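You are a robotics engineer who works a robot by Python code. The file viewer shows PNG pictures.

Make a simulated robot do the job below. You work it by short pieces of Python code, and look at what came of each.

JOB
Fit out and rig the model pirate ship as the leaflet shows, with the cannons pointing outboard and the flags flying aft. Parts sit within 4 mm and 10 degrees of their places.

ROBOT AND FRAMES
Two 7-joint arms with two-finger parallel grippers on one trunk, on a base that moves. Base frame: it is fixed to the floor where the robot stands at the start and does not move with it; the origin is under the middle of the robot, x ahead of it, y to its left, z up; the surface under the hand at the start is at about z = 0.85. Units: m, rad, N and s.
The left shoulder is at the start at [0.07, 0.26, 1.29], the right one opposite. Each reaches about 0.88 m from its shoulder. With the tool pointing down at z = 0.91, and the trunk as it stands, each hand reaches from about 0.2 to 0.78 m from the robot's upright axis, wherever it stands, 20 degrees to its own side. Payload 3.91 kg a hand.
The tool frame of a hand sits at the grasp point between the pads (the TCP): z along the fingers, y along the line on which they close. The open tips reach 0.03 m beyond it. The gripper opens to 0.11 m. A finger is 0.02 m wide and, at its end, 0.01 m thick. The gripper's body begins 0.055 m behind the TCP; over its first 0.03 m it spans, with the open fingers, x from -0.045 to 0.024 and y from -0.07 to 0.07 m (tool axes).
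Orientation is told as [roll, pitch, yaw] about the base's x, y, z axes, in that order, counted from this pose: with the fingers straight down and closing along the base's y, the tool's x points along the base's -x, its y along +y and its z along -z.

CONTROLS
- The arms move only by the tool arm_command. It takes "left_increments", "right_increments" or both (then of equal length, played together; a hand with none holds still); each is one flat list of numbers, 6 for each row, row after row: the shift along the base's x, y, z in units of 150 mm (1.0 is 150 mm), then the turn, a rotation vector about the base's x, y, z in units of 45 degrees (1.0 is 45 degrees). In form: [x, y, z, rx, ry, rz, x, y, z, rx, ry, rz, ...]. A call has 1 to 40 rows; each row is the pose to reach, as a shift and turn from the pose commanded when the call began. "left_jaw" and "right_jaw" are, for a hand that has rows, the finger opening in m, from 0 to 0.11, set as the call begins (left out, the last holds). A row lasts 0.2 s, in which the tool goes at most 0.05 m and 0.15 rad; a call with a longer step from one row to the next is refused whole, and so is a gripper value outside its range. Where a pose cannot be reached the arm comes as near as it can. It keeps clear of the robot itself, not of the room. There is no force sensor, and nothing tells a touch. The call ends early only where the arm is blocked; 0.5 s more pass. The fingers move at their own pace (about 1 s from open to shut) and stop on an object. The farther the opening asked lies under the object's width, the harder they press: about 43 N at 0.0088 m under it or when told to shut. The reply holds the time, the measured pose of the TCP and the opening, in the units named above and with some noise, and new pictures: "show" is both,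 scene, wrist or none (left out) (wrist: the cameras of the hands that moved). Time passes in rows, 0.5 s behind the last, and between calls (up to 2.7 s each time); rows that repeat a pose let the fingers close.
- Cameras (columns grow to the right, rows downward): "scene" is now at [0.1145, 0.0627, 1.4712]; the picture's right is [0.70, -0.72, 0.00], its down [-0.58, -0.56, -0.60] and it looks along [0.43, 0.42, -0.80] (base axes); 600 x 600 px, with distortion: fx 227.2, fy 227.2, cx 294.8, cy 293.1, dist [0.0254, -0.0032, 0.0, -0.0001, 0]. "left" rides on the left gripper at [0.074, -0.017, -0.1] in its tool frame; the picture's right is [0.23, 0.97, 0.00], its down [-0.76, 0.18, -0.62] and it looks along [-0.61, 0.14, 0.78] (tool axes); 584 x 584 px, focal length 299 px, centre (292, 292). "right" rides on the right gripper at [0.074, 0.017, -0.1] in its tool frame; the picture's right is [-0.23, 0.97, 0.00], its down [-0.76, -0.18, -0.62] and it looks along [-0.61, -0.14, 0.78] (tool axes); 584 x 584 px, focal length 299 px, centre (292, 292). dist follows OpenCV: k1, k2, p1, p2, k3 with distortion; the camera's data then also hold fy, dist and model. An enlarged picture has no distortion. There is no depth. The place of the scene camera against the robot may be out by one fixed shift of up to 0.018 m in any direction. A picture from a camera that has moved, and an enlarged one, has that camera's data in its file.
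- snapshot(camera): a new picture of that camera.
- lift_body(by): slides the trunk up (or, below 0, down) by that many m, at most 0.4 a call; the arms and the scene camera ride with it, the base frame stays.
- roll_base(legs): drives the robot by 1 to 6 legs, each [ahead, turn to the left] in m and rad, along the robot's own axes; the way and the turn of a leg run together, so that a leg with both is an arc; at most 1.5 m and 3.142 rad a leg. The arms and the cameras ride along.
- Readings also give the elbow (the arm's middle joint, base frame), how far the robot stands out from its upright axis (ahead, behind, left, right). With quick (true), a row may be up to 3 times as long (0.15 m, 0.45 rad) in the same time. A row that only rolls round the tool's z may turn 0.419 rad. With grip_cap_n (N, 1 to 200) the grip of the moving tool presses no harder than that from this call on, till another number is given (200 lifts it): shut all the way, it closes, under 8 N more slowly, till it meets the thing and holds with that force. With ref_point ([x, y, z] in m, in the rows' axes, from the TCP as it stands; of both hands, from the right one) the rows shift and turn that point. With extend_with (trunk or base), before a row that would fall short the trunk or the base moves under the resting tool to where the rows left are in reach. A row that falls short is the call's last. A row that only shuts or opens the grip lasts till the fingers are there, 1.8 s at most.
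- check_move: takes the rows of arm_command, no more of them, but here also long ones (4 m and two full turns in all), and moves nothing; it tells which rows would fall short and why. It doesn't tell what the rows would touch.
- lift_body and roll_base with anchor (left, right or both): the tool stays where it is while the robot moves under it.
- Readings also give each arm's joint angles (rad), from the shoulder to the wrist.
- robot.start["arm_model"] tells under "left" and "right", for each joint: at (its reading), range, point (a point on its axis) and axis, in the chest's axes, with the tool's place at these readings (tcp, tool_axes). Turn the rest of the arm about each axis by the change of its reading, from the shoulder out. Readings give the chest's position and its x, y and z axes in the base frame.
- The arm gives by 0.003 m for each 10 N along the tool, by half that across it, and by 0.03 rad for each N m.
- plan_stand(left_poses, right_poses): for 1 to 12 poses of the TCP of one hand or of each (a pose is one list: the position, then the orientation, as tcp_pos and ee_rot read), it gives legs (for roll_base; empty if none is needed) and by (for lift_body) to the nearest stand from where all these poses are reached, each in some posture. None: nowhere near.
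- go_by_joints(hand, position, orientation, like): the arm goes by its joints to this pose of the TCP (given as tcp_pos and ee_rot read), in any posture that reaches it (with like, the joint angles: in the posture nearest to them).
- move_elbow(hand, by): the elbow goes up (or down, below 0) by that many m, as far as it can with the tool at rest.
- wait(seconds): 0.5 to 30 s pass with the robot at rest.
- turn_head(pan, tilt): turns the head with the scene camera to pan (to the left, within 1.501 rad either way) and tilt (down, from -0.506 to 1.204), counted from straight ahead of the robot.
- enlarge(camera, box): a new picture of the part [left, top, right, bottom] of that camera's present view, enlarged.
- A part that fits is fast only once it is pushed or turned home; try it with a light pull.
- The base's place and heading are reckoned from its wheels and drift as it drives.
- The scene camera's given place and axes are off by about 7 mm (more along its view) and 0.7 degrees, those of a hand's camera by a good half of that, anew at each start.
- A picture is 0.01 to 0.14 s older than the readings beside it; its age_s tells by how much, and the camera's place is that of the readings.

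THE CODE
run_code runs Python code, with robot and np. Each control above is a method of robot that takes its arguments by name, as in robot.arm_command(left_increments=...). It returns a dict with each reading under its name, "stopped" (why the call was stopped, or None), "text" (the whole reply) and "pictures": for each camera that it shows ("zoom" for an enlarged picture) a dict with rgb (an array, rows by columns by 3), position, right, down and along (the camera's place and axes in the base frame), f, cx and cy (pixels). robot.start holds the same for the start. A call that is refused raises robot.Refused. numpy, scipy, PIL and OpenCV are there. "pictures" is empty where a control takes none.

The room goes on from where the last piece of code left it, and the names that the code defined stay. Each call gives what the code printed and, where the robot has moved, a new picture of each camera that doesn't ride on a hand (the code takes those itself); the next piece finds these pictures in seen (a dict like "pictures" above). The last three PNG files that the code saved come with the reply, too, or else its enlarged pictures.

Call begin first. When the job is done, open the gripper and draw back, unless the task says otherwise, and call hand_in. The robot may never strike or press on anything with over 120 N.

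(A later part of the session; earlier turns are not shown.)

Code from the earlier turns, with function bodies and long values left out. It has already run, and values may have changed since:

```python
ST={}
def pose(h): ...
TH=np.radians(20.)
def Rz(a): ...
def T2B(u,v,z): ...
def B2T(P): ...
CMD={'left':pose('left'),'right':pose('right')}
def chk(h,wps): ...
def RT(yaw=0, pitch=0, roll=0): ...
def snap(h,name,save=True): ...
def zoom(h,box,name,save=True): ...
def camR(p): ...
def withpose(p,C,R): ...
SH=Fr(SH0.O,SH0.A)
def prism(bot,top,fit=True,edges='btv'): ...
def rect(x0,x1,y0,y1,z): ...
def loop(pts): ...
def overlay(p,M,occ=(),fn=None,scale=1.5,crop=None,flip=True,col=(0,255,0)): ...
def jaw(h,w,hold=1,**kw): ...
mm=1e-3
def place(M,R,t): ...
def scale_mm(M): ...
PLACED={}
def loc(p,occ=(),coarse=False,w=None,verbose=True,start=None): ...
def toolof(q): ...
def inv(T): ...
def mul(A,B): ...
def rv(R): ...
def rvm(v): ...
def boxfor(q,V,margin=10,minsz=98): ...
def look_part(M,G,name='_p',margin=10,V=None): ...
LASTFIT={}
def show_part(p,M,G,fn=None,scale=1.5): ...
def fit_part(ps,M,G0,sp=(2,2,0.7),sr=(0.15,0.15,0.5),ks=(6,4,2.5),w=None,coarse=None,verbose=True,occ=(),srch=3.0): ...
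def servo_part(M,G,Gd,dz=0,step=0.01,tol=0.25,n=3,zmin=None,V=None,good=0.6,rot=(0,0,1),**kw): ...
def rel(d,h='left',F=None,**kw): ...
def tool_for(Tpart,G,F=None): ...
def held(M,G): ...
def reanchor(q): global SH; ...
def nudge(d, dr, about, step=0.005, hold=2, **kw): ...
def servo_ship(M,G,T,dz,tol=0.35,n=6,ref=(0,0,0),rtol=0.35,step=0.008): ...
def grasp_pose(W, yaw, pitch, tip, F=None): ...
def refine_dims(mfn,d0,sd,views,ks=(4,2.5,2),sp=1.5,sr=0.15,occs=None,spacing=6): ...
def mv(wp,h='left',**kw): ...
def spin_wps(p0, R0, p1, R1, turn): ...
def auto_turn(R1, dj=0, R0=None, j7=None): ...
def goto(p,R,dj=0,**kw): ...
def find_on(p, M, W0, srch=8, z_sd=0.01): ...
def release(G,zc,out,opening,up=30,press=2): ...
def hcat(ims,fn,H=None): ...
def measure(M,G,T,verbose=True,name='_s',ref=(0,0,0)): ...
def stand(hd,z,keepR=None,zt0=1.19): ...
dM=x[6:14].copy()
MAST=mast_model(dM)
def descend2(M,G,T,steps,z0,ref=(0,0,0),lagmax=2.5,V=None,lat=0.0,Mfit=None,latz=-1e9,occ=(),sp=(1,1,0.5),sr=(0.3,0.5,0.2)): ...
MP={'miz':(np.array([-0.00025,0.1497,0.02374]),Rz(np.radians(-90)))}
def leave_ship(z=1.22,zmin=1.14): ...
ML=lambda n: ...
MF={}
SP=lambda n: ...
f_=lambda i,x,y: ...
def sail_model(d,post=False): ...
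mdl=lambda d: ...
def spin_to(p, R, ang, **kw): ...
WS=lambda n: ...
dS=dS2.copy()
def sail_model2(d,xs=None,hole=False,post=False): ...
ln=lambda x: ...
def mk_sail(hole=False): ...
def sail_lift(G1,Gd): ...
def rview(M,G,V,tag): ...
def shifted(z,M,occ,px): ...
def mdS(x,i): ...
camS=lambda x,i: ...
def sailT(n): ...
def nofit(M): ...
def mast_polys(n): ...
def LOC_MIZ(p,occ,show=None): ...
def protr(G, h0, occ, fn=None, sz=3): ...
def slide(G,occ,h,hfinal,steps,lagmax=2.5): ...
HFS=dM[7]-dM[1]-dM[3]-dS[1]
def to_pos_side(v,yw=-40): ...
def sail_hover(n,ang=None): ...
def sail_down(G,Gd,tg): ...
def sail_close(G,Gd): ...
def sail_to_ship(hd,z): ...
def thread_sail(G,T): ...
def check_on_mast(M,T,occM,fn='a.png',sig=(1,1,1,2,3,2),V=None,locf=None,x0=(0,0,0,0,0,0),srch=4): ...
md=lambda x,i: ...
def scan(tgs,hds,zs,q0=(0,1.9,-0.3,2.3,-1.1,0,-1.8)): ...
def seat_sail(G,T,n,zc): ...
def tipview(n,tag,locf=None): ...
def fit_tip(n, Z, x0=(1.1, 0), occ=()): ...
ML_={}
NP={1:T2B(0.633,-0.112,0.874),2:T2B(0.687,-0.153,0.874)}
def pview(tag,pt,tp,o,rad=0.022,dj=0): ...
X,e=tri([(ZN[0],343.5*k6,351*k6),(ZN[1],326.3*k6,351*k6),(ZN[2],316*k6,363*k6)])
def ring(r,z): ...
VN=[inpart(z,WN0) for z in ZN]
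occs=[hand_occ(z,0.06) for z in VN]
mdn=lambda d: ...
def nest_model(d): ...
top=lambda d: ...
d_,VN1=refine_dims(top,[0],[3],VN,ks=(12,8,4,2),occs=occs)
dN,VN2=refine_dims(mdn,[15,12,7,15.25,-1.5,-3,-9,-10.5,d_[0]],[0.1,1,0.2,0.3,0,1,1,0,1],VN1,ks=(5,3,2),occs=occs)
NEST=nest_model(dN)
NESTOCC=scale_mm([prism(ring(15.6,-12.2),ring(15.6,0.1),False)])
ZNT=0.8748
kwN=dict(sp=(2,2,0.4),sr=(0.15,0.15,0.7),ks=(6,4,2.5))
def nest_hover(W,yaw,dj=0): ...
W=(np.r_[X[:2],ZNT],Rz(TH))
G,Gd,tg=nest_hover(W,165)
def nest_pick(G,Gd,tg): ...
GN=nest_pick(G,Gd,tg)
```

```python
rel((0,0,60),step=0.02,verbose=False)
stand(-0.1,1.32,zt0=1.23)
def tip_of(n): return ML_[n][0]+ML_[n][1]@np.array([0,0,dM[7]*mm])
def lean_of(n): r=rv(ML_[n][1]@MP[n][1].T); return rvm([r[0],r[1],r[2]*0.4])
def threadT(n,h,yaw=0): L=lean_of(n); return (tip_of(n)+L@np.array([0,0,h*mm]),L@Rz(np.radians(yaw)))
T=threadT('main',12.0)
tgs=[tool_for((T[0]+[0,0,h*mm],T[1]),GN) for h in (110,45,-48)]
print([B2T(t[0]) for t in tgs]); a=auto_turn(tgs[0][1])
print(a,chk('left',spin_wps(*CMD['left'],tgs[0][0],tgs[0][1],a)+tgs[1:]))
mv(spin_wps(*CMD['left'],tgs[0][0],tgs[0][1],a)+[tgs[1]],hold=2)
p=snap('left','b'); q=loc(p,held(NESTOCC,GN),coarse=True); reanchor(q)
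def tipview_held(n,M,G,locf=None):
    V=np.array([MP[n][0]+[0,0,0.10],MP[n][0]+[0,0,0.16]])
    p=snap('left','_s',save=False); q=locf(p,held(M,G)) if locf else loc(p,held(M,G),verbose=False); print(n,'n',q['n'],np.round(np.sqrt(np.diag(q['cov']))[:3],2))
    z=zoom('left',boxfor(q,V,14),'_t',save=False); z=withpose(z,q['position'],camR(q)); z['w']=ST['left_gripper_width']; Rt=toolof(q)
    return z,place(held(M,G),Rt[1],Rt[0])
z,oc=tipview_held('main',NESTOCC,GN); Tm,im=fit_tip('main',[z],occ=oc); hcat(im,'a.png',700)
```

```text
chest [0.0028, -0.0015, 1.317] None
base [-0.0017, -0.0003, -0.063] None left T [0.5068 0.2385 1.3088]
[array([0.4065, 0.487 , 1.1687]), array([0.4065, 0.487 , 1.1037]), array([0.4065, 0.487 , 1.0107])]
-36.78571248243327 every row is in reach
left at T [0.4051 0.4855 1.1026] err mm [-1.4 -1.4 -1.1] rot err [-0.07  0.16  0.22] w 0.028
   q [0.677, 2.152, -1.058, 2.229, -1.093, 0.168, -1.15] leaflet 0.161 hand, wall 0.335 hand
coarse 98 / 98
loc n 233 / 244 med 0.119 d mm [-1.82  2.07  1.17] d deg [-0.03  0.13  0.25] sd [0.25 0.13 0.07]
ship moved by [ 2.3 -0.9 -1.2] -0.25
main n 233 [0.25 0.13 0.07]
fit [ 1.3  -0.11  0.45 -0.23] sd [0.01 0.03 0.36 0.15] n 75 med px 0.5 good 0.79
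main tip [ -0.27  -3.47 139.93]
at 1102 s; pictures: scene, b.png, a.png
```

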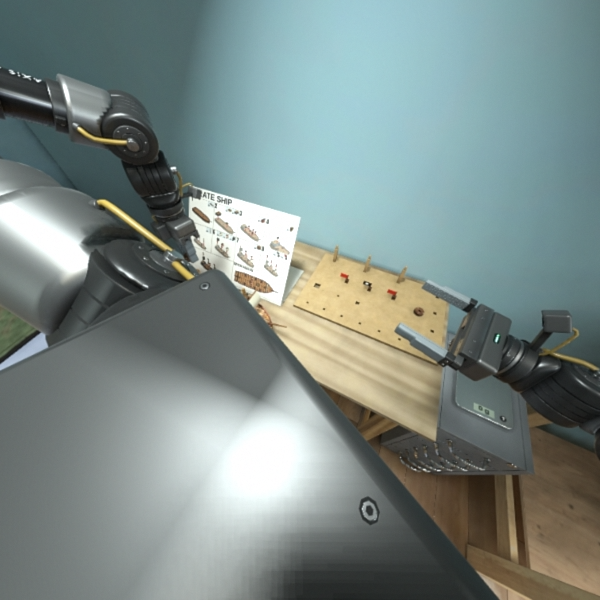

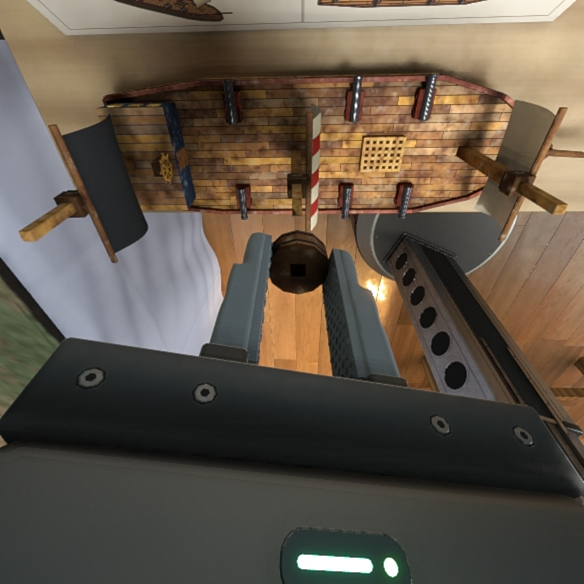

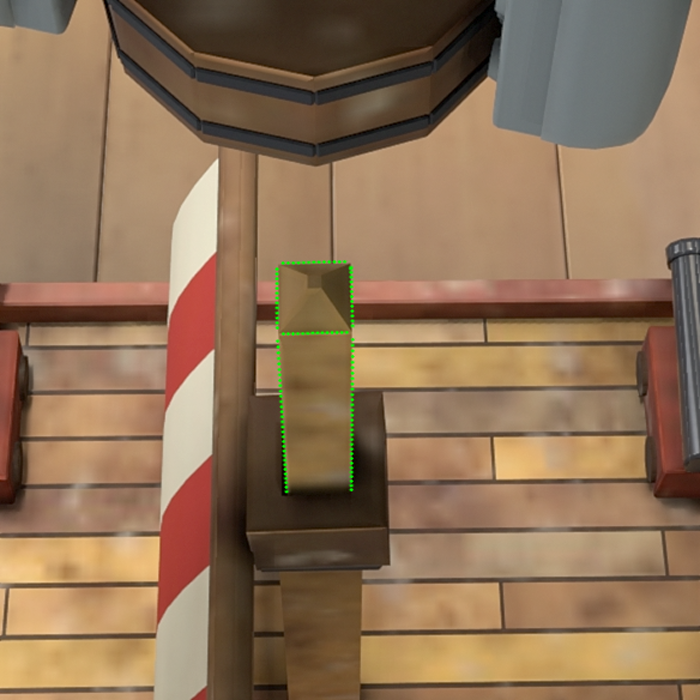

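```python
REFN=np.array([0,0,-0.010])
def thread_nest(G,n,yaw=0):
    T=threadT(n,12.0,yaw)
    p=look_part(NEST,G); G=fit_part(p,NEST,G,sp=(1,1,0.3),sr=(0.3,0.6,0.5),ks=(6,4,2.5))
    e,er,q=measure(NESTOCC,G,T,ref=REFN)
    nudge([-e[0],-e[1],8-e[2]],-er,G[0],step=0.008)
    e,er,q=servo_ship(NESTOCC,G,T,4.5,tol=0.45,n=3,ref=REFN,rtol=0.5)
    G,zc,out=descend2(NESTOCC,G,T,[3,2,2,2,2,3,3,3],e[2]+4.5,ref=REFN,Mfit=NEST,lat=0.7,latz=-1.5,lagmax=2.2,sp=(1,1,0.3),sr=(0.5,1.5,0.5))
    p=look_part(NEST,G,margin=10); show_part(p,NEST,G,'a.png')
    return G,T,zc,out
ML_['main']=Tm
GN,T,zc,out=thread_nest(GN,'main')
```

```text
fit [-0.   -0.02 -0.06  0.    0.09 -0.01] sd [0.03 0.01 0.05 0.09 0.06 0.12] n 301 med px 0.31 good 0.8
  pos err [-3.34 -0.73 44.09] rot [-0.07  0.18  0.44] n 234 sd [0.25 0.13 0.07] d [-0.2 -0.1  0. ] w 0.028
  pos err [1.15 0.69 3.27] rot [ 0.09 -0.08 -0.11] n 254 sd [0.17 0.09 0.06] d [-0.2 -1.5 -1.4] w 0.028
  pos err [ 0.45 -0.12  0.91] rot [ 0.11 -0.25 -0.12] n 249 sd [0.17 0.09 0.05] d [-1.3 -1.1 -0.3] w 0.028
  cmd z 2.4 pos [1.15 0.2  2.74] rot [ 0.1 -0.1 -0.1] lag 0.33 n 253 slip [ 0.   0.   0.1 -0.  -0.1  0. ] 0.78
  cmd z 0.4 pos [-0.16 -0.08  0.32] rot [ 0.1 -0.1 -0.1] lag -0.09 n 250 slip [ 0.   0.   0.1 -0.  -0.1  0. ] 0.79
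  cmd z -1.6 pos [-0.65 -0.22 -1.23] rot [ 0.1 -0.1 -0.1] lag 0.36 n 250 slip [ 0.   0.   0.1  0.  -0.1  0. ] 0.79
  cmd z -3.6 pos [ 0.03  0.35 -3.06] rot [ 0.1 -0.2 -0.1] lag 0.53 n 252 slip [ 0.1  0.   0.1 -0.  -0.1 -0. ] 0.77
  cmd z -5.6 pos [ 0.77 -0.53 -5.3 ] rot [ 0.1 -0.1 -0.1] lag 0.29 n 249 slip [ 0.   0.   0.1 -0.  -0.1  0. ] 0.78
  cmd z -8.6 pos [ 0.89 -0.23 -8.07] rot [ 0.1 -0.2 -0.1] lag 0.52 n 251 slip [ 0.   0.   0.1 -0.  -0.1  0.1] 0.78
  cmd z -11.6 pos [  0.27  -0.17 -11.69] rot [ 0.1 -0.2 -0.1] lag -0.1 n 254 slip [ 0.   0.   0.1 -0.  -0.1  0. ] 0.80
  cmd z -14.6 pos [  0.62  -0.13 -13.99] rot [ 0.1 -0.2 -0.1] lag 0.6 n 260 slip [ 0.   0.   0.1 -0.  -0.1  0. ] 0.78
at 1111 s; pictures: scene, a.png
```

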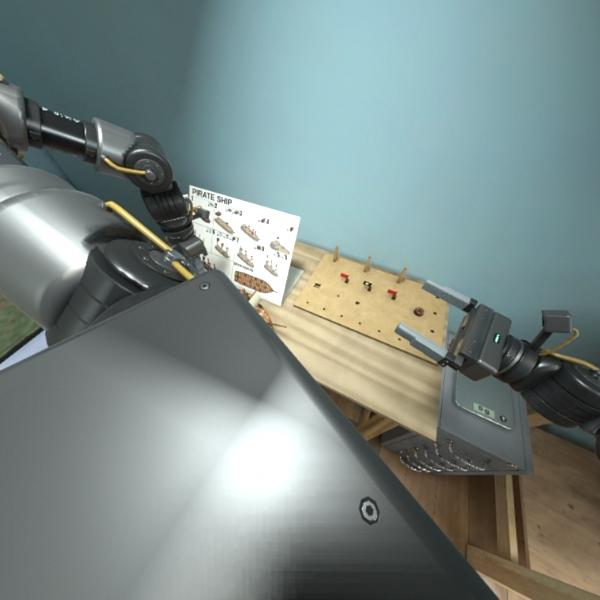

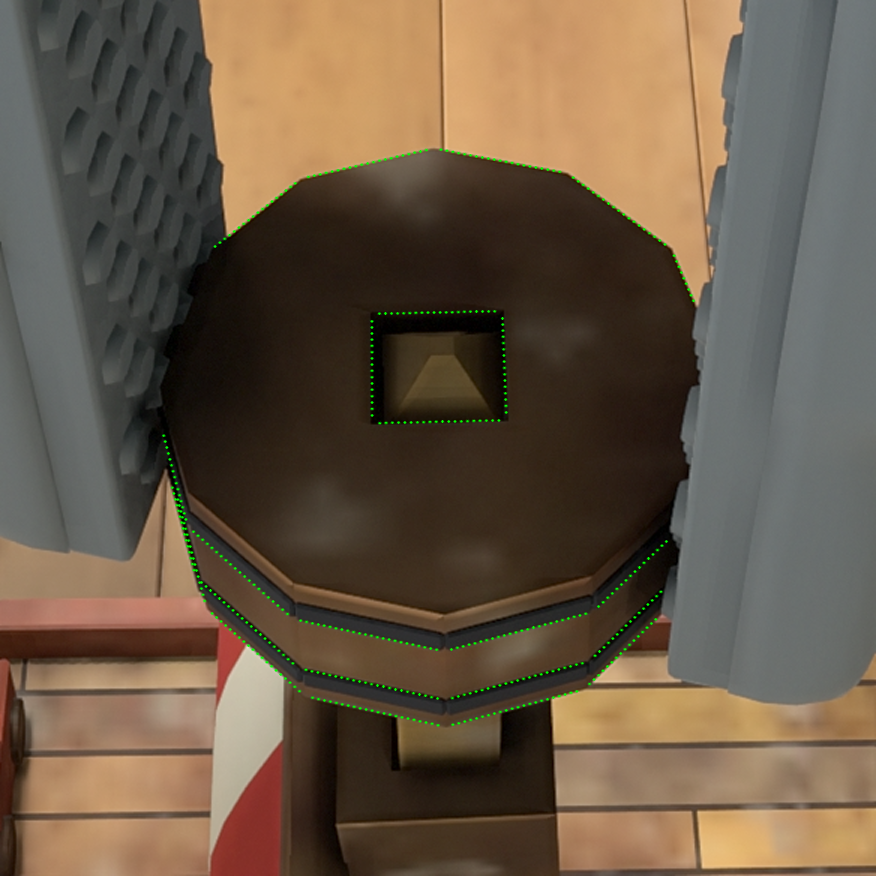

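```python
def seat_nest(G,n,zc,out,yaw=0):
    Tn=(MF[n][0]+MF[n][1]@np.array([0,0,(dM[1]+dM[3]+dS[1]+12.0)*mm]),Rz(np.radians(yaw)))
    e,er,q=measure(NESTOCC,G,Tn,ref=REFN)
    nudge([-e[0]*0.7,-e[1]-0.6,-2],-er*[0.8,0,0],G[0],step=0.002)
    e,er,q=measure(NESTOCC,G,Tn,ref=REFN)
    st=[6,6,6,5,2,2,2,2,2,2]
    G,zc,out=descend2(NESTOCC,G,Tn,st,e[2]-0.3,ref=REFN,Mfit=NEST,lagmax=2.6,sp=(1,1,0.3),sr=(0.5,1.5,0.5))
    pos,rot,g=protr(G,HFS-12,NESTOCC,fn='b.png'); print('tip',pos,rot,g)
    if abs(out[0][2])<1.2:
        release(G,zc,out,0.046,up=70,press=0)
        PLACED['nest_'+n]=place(NESTOCC,Tn[1],Tn[0])
        check_on_mast(NEST,Tn,nofit(mast_polys(n)),sig=(2,2,0.5,2,2,2))
    return Tn,zc,out
Tn,zc,out=seat_nest(GN,'main',zc,out)
```

```text
pos err [ 0.38 -3.65 29.1 ] rot [ 1.38 -0.27  0.09] n 257 sd [0.14 0.07 0.05] d [-1.  -0.3 -2. ] w 0.028
  pos err [-0.44 -0.22 26.98] rot [ 0.49 -0.11  0.09] n 253 sd [0.13 0.07 0.05] d [-0.6 -0.7 -0.7] w 0.028
  cmd z 20.7 pos [-0.12 -0.97 21.62] rot [ 0.5 -0.2  0.1] lag 0.94 n 254 slip [ 0.1  0.   0.1 -0.1 -0.1  0. ] 0.72
  cmd z 14.7 pos [-1.17 -0.43 15.55] rot [ 0.5 -0.1  0.1] lag 0.87 n 251 slip [ 0.1  0.   0.1 -0.1 -0.1  0. ] 0.72
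  cmd z 8.7 pos [ 0.27 -0.42  8.62] rot [ 0.5 -0.1  0.1] lag -0.06 n 245 slip [ 0.   0.   0.1 -0.  -0.1 -0. ] 0.73
  cmd z 3.7 pos [-0.25 -1.58  3.64] rot [ 0.5 -0.1  0.1] lag -0.04 n 249 slip [ 0.1  0.   0.1 -0.  -0.1 -0. ] 0.72
  cmd z 1.7 pos [ 0.18 -1.26  1.74] rot [ 0.5 -0.1  0.1] lag 0.06 n 240 slip [ 0.1  0.   0.1 -0.1 -0.1  0. ] 0.69
  cmd z -0.3 pos [-0.39 -1.5   0.13] rot [ 0.5 -0.1  0.1] lag 0.45 n 247 slip [ 0.1  0.   0.1 -0.1 -0.1  0. ] 0.71
  cmd z -2.3 pos [-0.39 -1.53 -0.52] rot [ 0.6 -0.2  0.1] lag 1.8 n 247 slip [ 0.1  0.   0.1 -0.1 -0.1  0. ] 0.70
  cmd z -4.3 pos [-0.28 -1.72 -0.72] rot [ 0.6 -0.2  0.1] lag 3.6 n 249 slip [ 0.1  0.   0.1 -0.1 -0.1  0. ] 0.70
  blocked
tip [-1.4986 -0.6277 29.8961] [ 0.4791 -1.1394  0.0044] 0.9056603773584906
n 234
fit [-0.54 -2.24 -0.11 -0.22 -3.68  1.64] sd [0.04 0.02 0.12 0.15 0.14 0.21] n 230 med px 0.57 good 0.7
at 1124 s; pictures: scene, b.png, a.png
```

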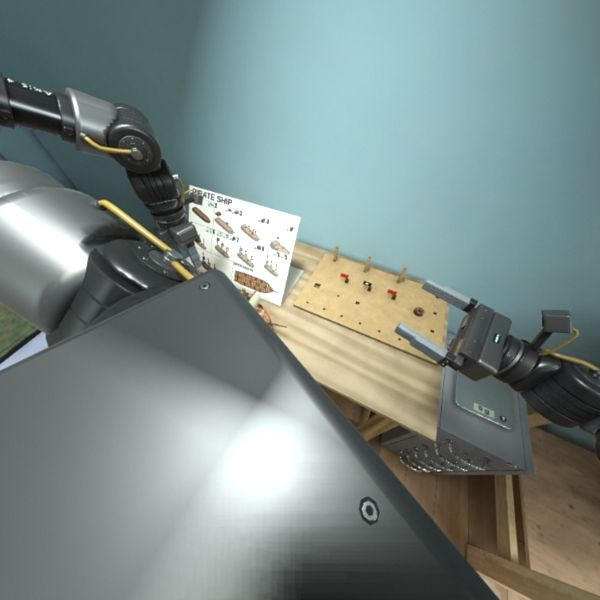

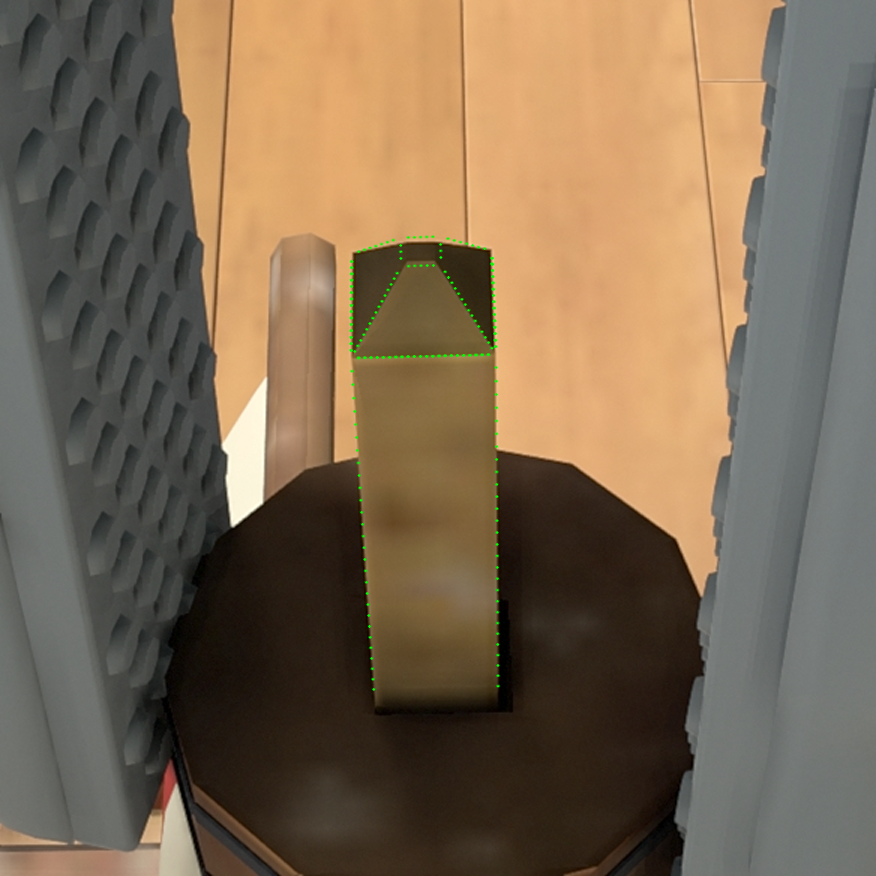

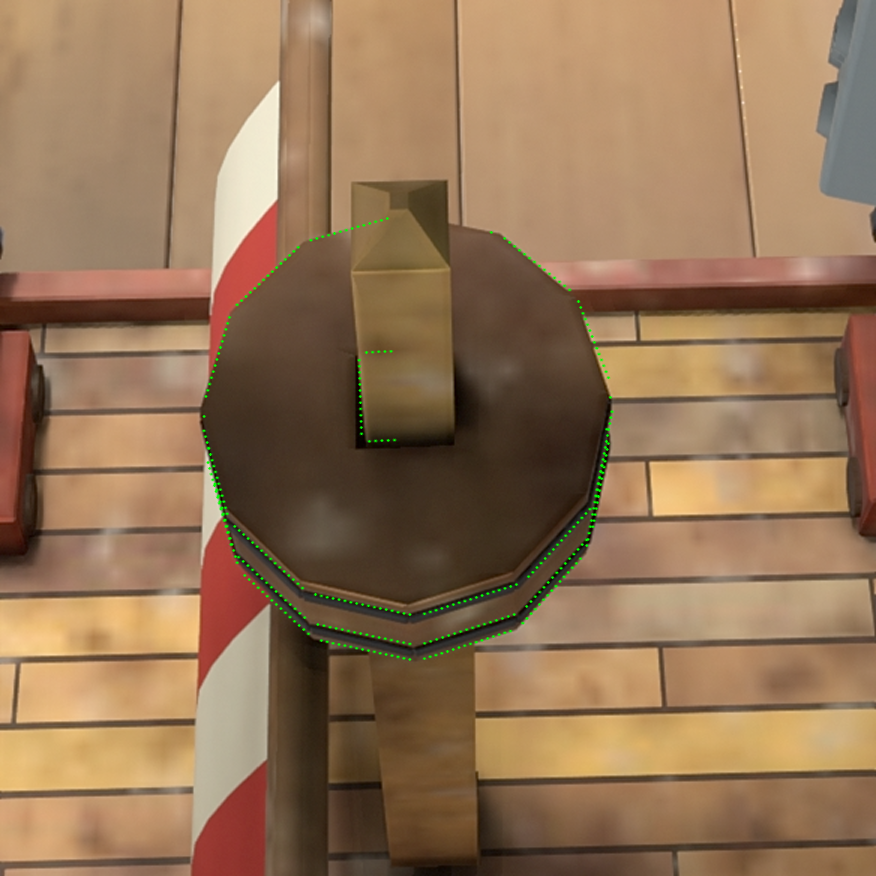

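```python
leave_ship()
stand(-0.72,1.24,zt0=1.23)
goto(T2B(0.67,-0.15,1.03),RT(105,0),verbose=False)
z=pview('n3',NP[2],(0.687,-0.153,0.945),(105,0),rad=0.026)
res=[]
for yw in range(0,90,3):
    W0=(T2B(0.6865,-0.154,ZNT),Rz(TH+np.radians(yw))); Wf,sc=find_on(z,NEST,W0,srch=6); res.append((sc,yw,Wf))
res.sort(key=lambda t:-t[0]); print([(round(s,2),y) for s,y,_ in res[:6]])
W=res[0][2]; print(B2T(W[0])); overlay(z,place(NEST,W[1],W[0]),fn='a.png');
```

```text
base [0.0024, -0.0, -0.732] None left T [ 0.5431 -0.1301  1.3078]
chest [0.0021, -0.0015, 1.2392] None
left at T [ 0.6867 -0.153   0.9463] err mm [-0.3  0.   1.3] rot err [-0.25 -0.18  0.02] w 0.0462
   q [-0.897, 2.218, 0.248, 1.74, -0.77, 0.264, -1.14] leaflet 0.281 elbow, wall 0.100 hand
[(0.9, 66), (0.86, 63), (0.83, 69), (0.8, 6), (0.8, 36), (0.78, 60)]
[ 0.6872 -0.1538  0.8748]
at 1136 s; pictures: scene, a.png
```

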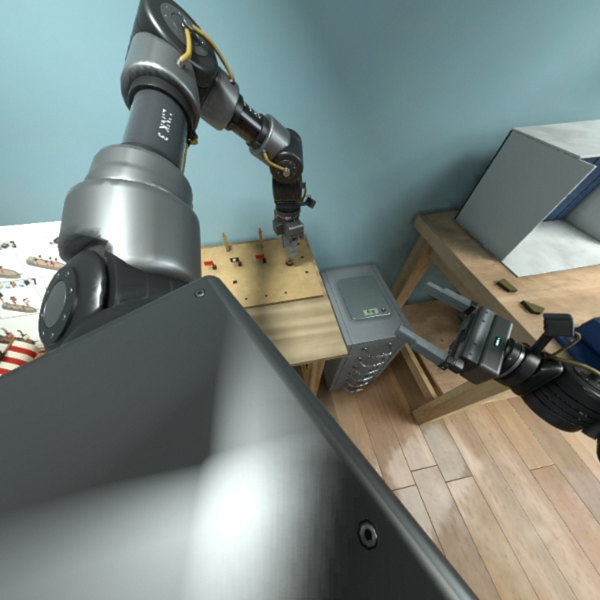

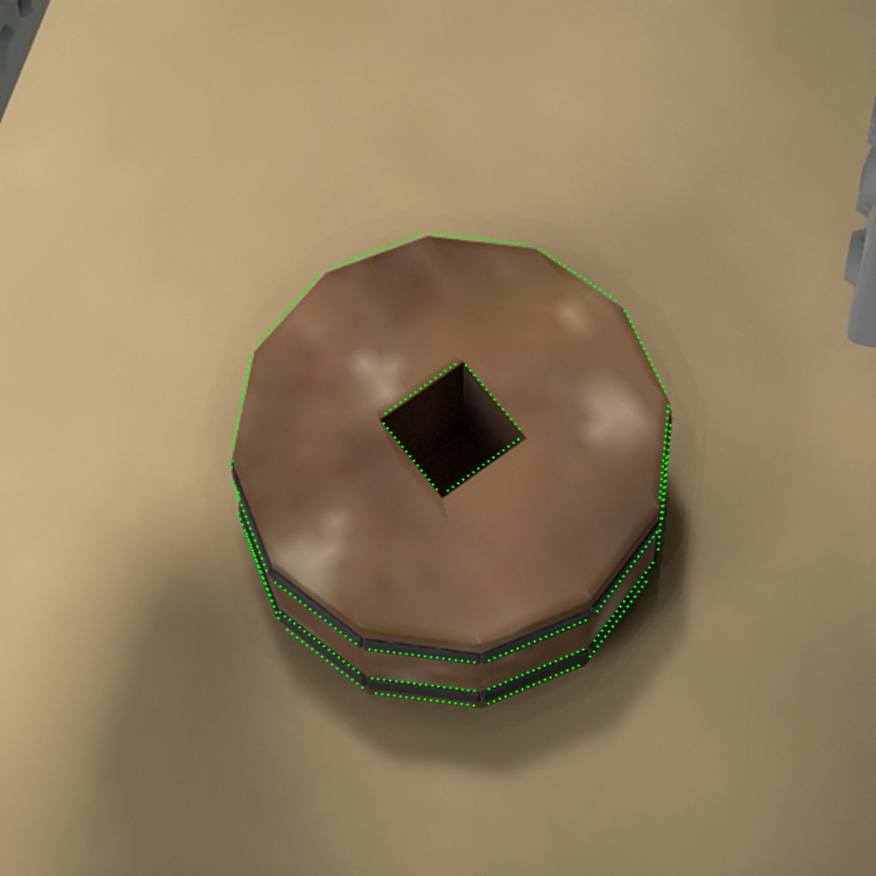

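```python
W=(W[0],Rz(TH+np.radians(-24.3)))
G,Gd,tg=nest_hover(W,165)
assert LASTFIT['good']>0.6
GN=nest_pick(G,Gd,tg)
```

```text
left at T [ 0.6881 -0.1536  0.9769] err mm [0.9 0.2 1.1] rot err [-0.27 -0.15  0.01] w 0.0462
   q [-0.833, 2.173, 0.33, 1.756, -0.916, 0.279, -0.55] leaflet 0.271 elbow, wall 0.062 hand
left at T [ 0.6868 -0.1558  0.9199] err mm [-0.4 -2.1 -0.9] rot err [ 0.   0.  -0.1] w 0.0462
   q [-1.002, 2.183, 0.349, 1.71, -0.801, 0.218, -0.539] leaflet 0.264 elbow, wall 0.063 hand
fit [-0.11  0.   -0.9  -0.    0.06 -0.04] sd [0.03 0.01 0.05 0.09 0.07 0.13] n 323 med px 0.29 good 0.73
offset [-0.1  0.  -0.9] rot [-0.    0.06 -0.04] 0.867331862449646 0.7337461300309598
fit [-0.55 -1.6  -0.85 -0.14  0.15  0.26] sd [0.03 0.01 0.05 0.08 0.07 0.12] n 349 med px 0.45 good 0.71
  part err [-0.55 -1.6  -0.85] [-0.14  0.15  0.26] tcp z 0.9061 cmd 0.9058
fit [ 0.28 -0.57  0.61  0.06  0.4  -0.03] sd [0.03 0.01 0.04 0.07 0.07 0.12] n 375 med px 0.61 good 0.71
  part err [ 0.28 -0.57  0.61] [ 0.06  0.4  -0.03] tcp z 0.894 cmd 0.8949
left at T [ 0.6855 -0.153   0.8948] err mm [-0.8 -0.1 -0.1] rot err [ 0.04  0.04 -0.16] w 0.0285
fit [-0.06  0.35 -0.38 -0.14  0.29  0.14] sd [0.03 0.01 0.06 0.1  0.08 0.13] n 307 med px 0.43 good 0.74
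closed [ 0.27  0.16 20.77] [-0.07  0.68  0.1 ]
left at T [ 0.6866 -0.1523  0.9186] err mm [ 0.3  0.6 -1.3] rot err [ 0.04  0.04 -0.16] w 0.0285
fit [ 0.33 -0.03  0.53 -0.18 -0.66 -0.11] sd [0.02 0.01 0.04 0.09 0.06 0.12] n 313 med px 0.29 good 0.76
lifted [ 0.6   0.1  20.24] [-0.25  0.02 -0.01]
at 1145 s; pictures: scene, a.png
```

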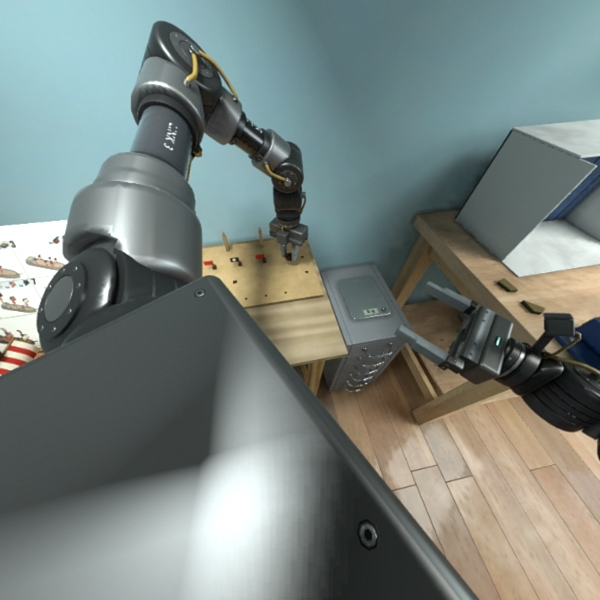

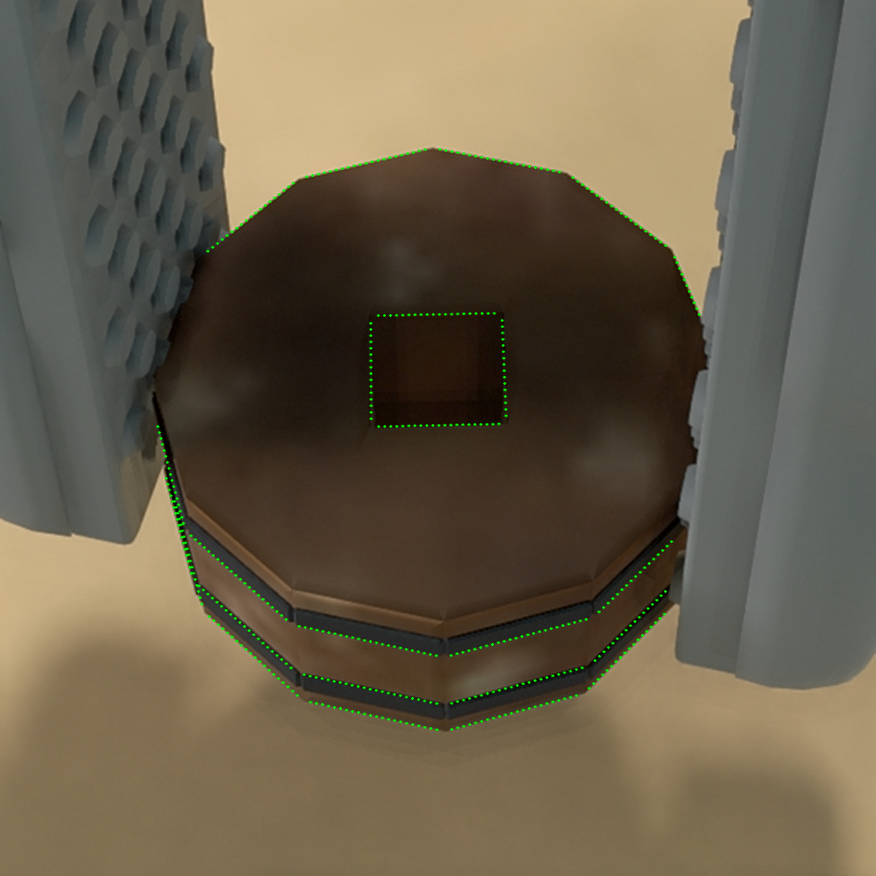

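```python
rel((0,0,60),step=0.02,verbose=False)
stand(0.25,1.28,zt0=1.23)
T=threadT('fore',12.0)
tgs=[tool_for((T[0]+[0,0,h*mm],T[1]),GN) for h in (110,45,-48)]
a=auto_turn(tgs[0][1])
print(a,chk('left',spin_wps(*CMD['left'],tgs[0][0],tgs[0][1],a)+tgs[1:]))
mv(spin_wps(*CMD['left'],tgs[0][0],tgs[0][1],a)+[tgs[1]],hold=2)
p=snap('left','b'); q=loc(p,held(NESTOCC,GN),coarse=True); reanchor(q)
z,oc=tipview_held('fore',NESTOCC,GN); Tm,im=fit_tip('fore',[z],occ=oc); hcat(im,'a.png',700)
```

```text
chest [0.0025, -0.0011, 1.2783] None
base [0.0028, 0.0004, 0.253] None left T [0.4087 0.3823 1.2695]
-30.761946350574135 every row is in reach
left at T [0.4104 0.3245 1.1033] err mm [ 1.1 -1.5  0.7] rot err [-0.11 -0.05 -0.13] w 0.0285
   q [-0.586, 2.367, 0.471, 2.381, -0.941, 0.243, -0.414] leaflet 0.160 hand, wall 0.331 hand
coarse 51 / 51
loc n 138 / 141 med 0.132 d mm [-0.45 -3.33 -2.05] d deg [ 0.14  0.04 -0.21] sd [0.29 0.14 0.15]
ship moved by [-1.2  2.8  2. ] 0.21
fore n 138 [0.28 0.13 0.15]
fit [ 1.3  -0.09  0.1  -0.23] sd [0.01 0.03 0.35 0.15] n 77 med px 0.41 good 0.82
fore tip [  -0.23 -163.47  139.93]
at 1156 s; pictures: scene, b.png, a.png
```

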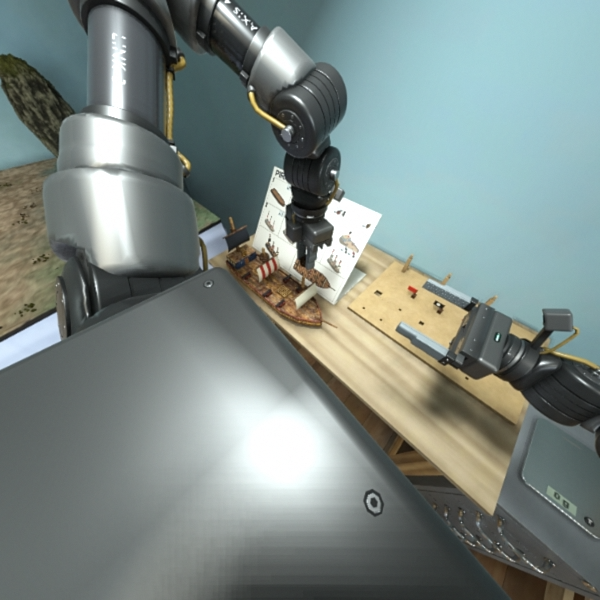

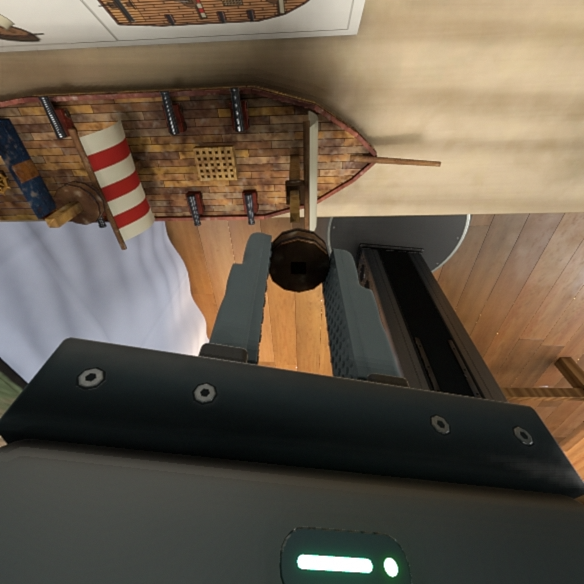

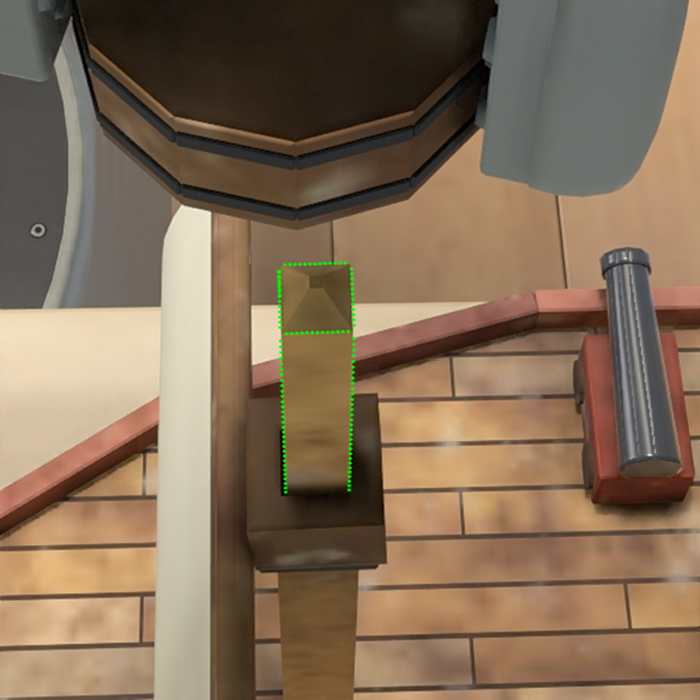

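```python
ML_['fore']=Tm
GN,T,zc,out=thread_nest(GN,'fore')
```

```text
fit [-0.01 -0.02 -0.    0.07 -0.02  0.01] sd [0.02 0.01 0.04 0.09 0.06 0.12] n 311 med px 0.29 good 0.78
  pos err [ 2.25 -2.79 45.12] rot [-0.14 -0.04 -0.21] n 138 sd [0.28 0.13 0.14] d [-0.1  0.   0. ] w 0.0285
  pos err [-0.91  0.54  3.24] rot [ 0.26 -0.27  0.33] n 163 sd [0.19 0.1  0.1 ] d [0.2 1.1 1.7] w 0.0285
  pos err [ 0.37  1.09 -0.26] rot [-0.15  0.15 -0.19] n 161 sd [0.18 0.11 0.1 ] d [-0.6  2.3  1.4] w 0.0285
  pos err [ 0.34 -0.45  0.8 ] rot [-0.11  0.14 -0.21] n 150 sd [0.18 0.13 0.11] d [-0.2 -0.1  1. ] w 0.0285
  pos err [-0.08 -0.94  0.62] rot [-0.14  0.14 -0.18] n 151 sd [0.19 0.12 0.1 ] d [1.  1.5 1.4] w 0.0285
  cmd z 2.1 pos [ 0.38 -1.    1.38] rot [-0.1  0.2 -0.2] lag -0.74 n 146 slip [-0.   0.  -0.   0.1  0.   0. ] 0.80
  cmd z 0.1 pos [-0.16  0.08 -0.3 ] rot [-0.1  0.2 -0.2] lag -0.42 n 149 slip [-0.   0.  -0.   0.1  0.   0. ] 0.79
  cmd z -1.9 pos [ 0.11  0.1  -2.75] rot [-0.2  0.1 -0.2] lag -0.87 n 152 slip [ 0.   0.   0.  -0.  -0.   0.1] 0.76
  cmd z -3.9 pos [ 0.38 -0.21 -4.32] rot [-0.1  0.1 -0.2] lag -0.44 n 151 slip [ 0.  0.  0. -0. -0.  0.] 0.76
  cmd z -5.9 pos [ 0.61 -0.16 -6.12] rot [-0.1  0.1 -0.2] lag -0.23 n 150 slip [ 0.   0.   0.  -0.  -0.   0.1] 0.77
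  cmd z -8.9 pos [ -0.07  -0.72 -10.03] rot [-0.1  0.1 -0.2] lag -1.15 n 144 slip [ 0.   0.   0.1 -0.  -0.   0. ] 0.75
  cmd z -11.9 pos [  0.4   -0.35 -12.6 ] rot [-0.1  0.1 -0.2] lag -0.72 n 149 slip [ 0.1  0.   0.1 -0.  -0.1  0. ] 0.76
  cmd z -14.9 pos [  0.77  -0.31 -16.42] rot [-0.1  0.1 -0.2] lag -1.54 n 147 slip [ 0.   0.   0.1 -0.1 -0.1  0. ] 0.75
at 1166 s; pictures: scene, a.png
```

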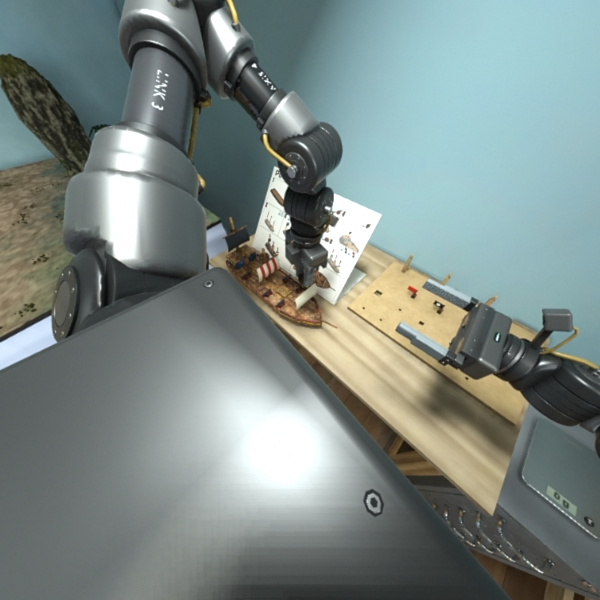

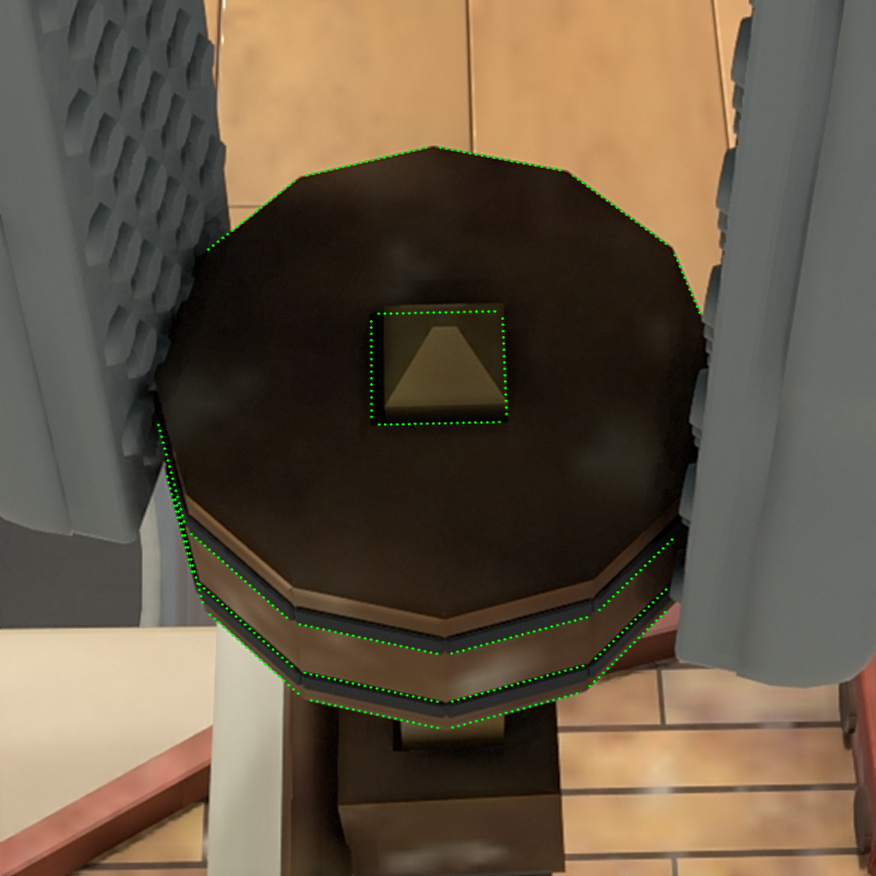

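```python
def seat_nest(G,n,zc,out,yaw=0):
    Tn=(MF[n][0]+MF[n][1]@np.array([0,0,(dM[1]+dM[3]+dS[1]+12.0)*mm]),Rz(np.radians(yaw)))
    e,er,q=measure(NESTOCC,G,Tn,ref=REFN)
    nudge([-e[0]*0.7,-e[1]-0.6,-2],-er*[0.8,0,0],G[0],step=0.002)
    e,er,q=measure(NESTOCC,G,Tn,ref=REFN)
    s=(e[2]-4)/3; st=[s,s,s,2,2,2,2,2,2]
    G,zc,out=descend2(NESTOCC,G,Tn,st,e[2]-0.3,ref=REFN,Mfit=NEST,lagmax=2.6,sp=(1,1,0.3),sr=(0.5,1.5,0.5))
    pos,rot,g=protr(G,HFS-12,NESTOCC,fn='b.png'); print('tip',pos,rot,g)
    if abs(out[0][2])<1.2:
        release(G,zc,out,0.046,up=70,press=0)
        PLACED['nest_'+n]=place(NESTOCC,Tn[1],Tn[0])
        check_on_mast(NEST,Tn,nofit(place(MAST,ML_[n][1],ML_[n][0])),sig=(2,2,0.5,1,0.5,2),x0=(0,-2,0,1,0,0))
    return Tn,zc,out
Tn,zc,out=seat_nest(GN,'fore',zc,out)
```

```text
pos err [ 0.56 -3.96 26.75] rot [ 1.19  0.04 -0.14] n 147 sd [0.15 0.14 0.11] d [0.9 1.8 1.1] w 0.0285
  pos err [-0.01  0.03 25.42] rot [ 0.45  0.01 -0.13] n 160 sd [0.14 0.14 0.1 ] d [0.3 1.2 2.2] w 0.0285
  cmd z 18.0 pos [-0.32 -0.36 17.92] rot [ 0.4  0.  -0.1] lag -0.06 n 155 slip [ 0.1  0.   0.1 -0.  -0.2 -0. ] 0.76
  cmd z 10.8 pos [-0.68 -0.68 10.95] rot [ 0.5  0.1 -0.1] lag 0.1 n 154 slip [ 0.   0.   0.1 -0.  -0.1  0. ] 0.73
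  cmd z 3.7 pos [ 0.29 -0.21  3.24] rot [ 0.5  0.1 -0.2] lag -0.46 n 152 slip [ 0.   0.   0.1 -0.  -0.1  0. ] 0.73
  cmd z 1.7 pos [ 0.09 -0.38  1.79] rot [ 0.5  0.1 -0.1] lag 0.09 n 151 slip [ 0.   0.   0.1 -0.1 -0.1  0. ] 0.71
  cmd z -0.3 pos [-0.29 -0.71  0.3 ] rot [ 0.5  0.1 -0.1] lag 0.6 n 159 slip [ 0.   0.   0.1 -0.1 -0.1  0.1] 0.73
  cmd z -2.3 pos [-0.65 -0.49 -0.43] rot [ 0.4 -0.  -0.2] lag 1.87 n 157 slip [ 0.  0.  0. -0. -0. -0.] 0.73
  cmd z -4.3 pos [ 0.18 -0.55 -0.86] rot [ 0.1  0.1 -0.3] lag 3.44 n 152 slip [ 0.   0.   0.  -0.1 -0.  -0. ] 0.75
  blocked
tip [-1.118  -0.5233 30.0086] [ 0.2608 -1.1241  0.0609] 0.88125
n 142
fit [-0.18 -2.93 -0.39  3.59  0.9  -0.11] sd [0.04 0.01 0.1  0.15 0.14 0.19] n 258 med px 0.5 good 0.84
at 1178 s; pictures: scene, b.png, a.png
```

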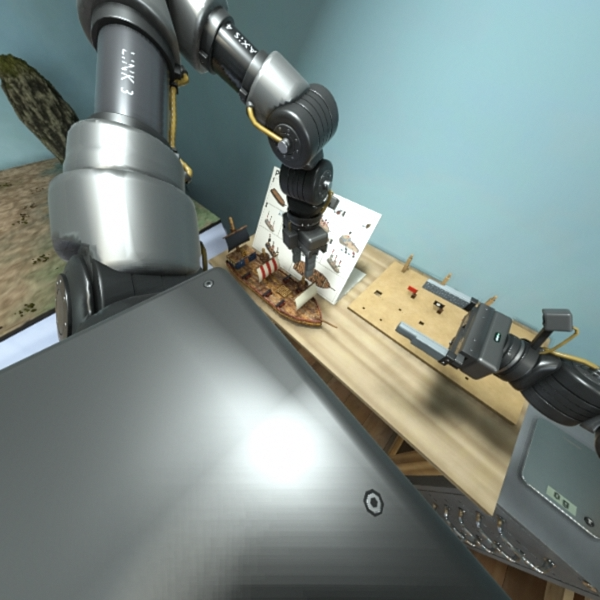

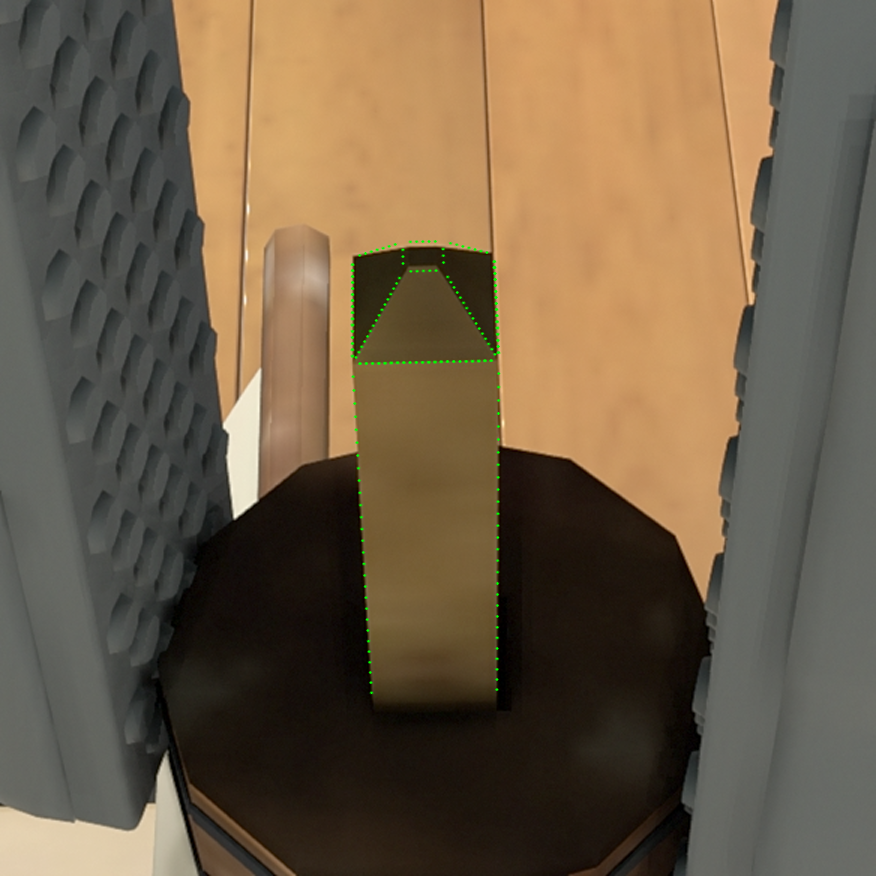

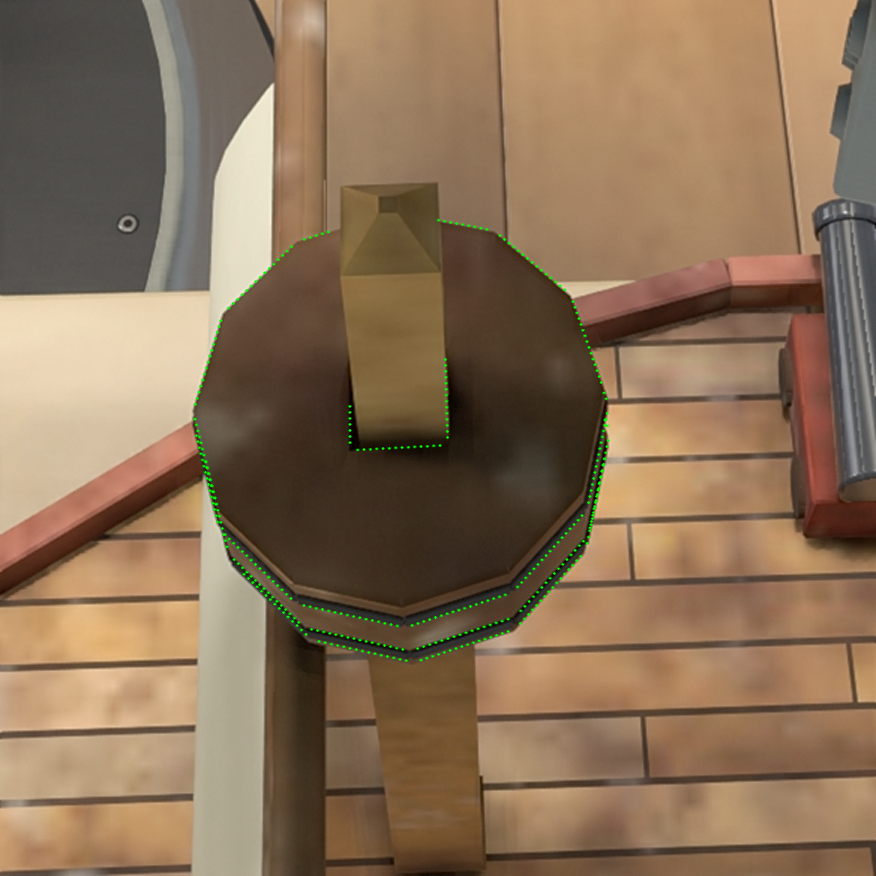

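```python
mv([(SH.w([0,-0.16,0.27]),CMD['left'][1])],verbose=False)
stand(-0.72,1.24,zt0=1.23)
FP=lambda v:T2B(0.712,v,0.895)
goto(T2B(0.68,-0.08,1.08),RT(90,-5),verbose=False)
ZF=[pview('f0',FP(-0.062),(0.712,-0.07,1.0),(90,-5),rad=0.035),pview('f1',FP(-0.062),(0.70,-0.085,0.99),(45,-15),rad=0.035),pview('f2',FP(-0.062),(0.68,-0.10,0.99),(20,-30),rad=0.035)]
hcat([overlay(z,None,scale=1,flip=False) for z in ZF],'a.png',640)
```

```text
base [0.0043, -0.0033, -0.722] None left T [ 0.5485 -0.1198  1.2693]
chest [0.0018, -0.0002, 1.241] None
left at T [ 0.7107 -0.0718  0.9986] err mm [-1.3 -1.8 -1.4] rot err [ 0.16 -0.17  0.16] w 0.0464
   q [-0.646, 2.149, 0.105, 1.761, -0.977, 0.335, -1.569] leaflet 0.264 elbow, wall 0.077 hand
left at T [ 0.6998 -0.0859  0.9889] err mm [-0.2 -0.9 -1.1] rot err [ 0.17 -0.01 -0.11] w 0.0464
   q [-0.735, 2.309, 0.08, 1.892, -0.908, 0.145, -2.136] leaflet 0.316 elbow, wall 0.113 hand
left at T [ 0.6798 -0.1011  0.9886] err mm [-0.2 -1.1 -1.4] rot err [-0.09  0.25 -0.18] w 0.0464
   q [-0.833, 2.381, 0.202, 2.108, -1.049, -0.243, -2.248] leaflet 0.328 hand, wall 0.140 finger
at 1192 s; pictures: scene, a.png
```

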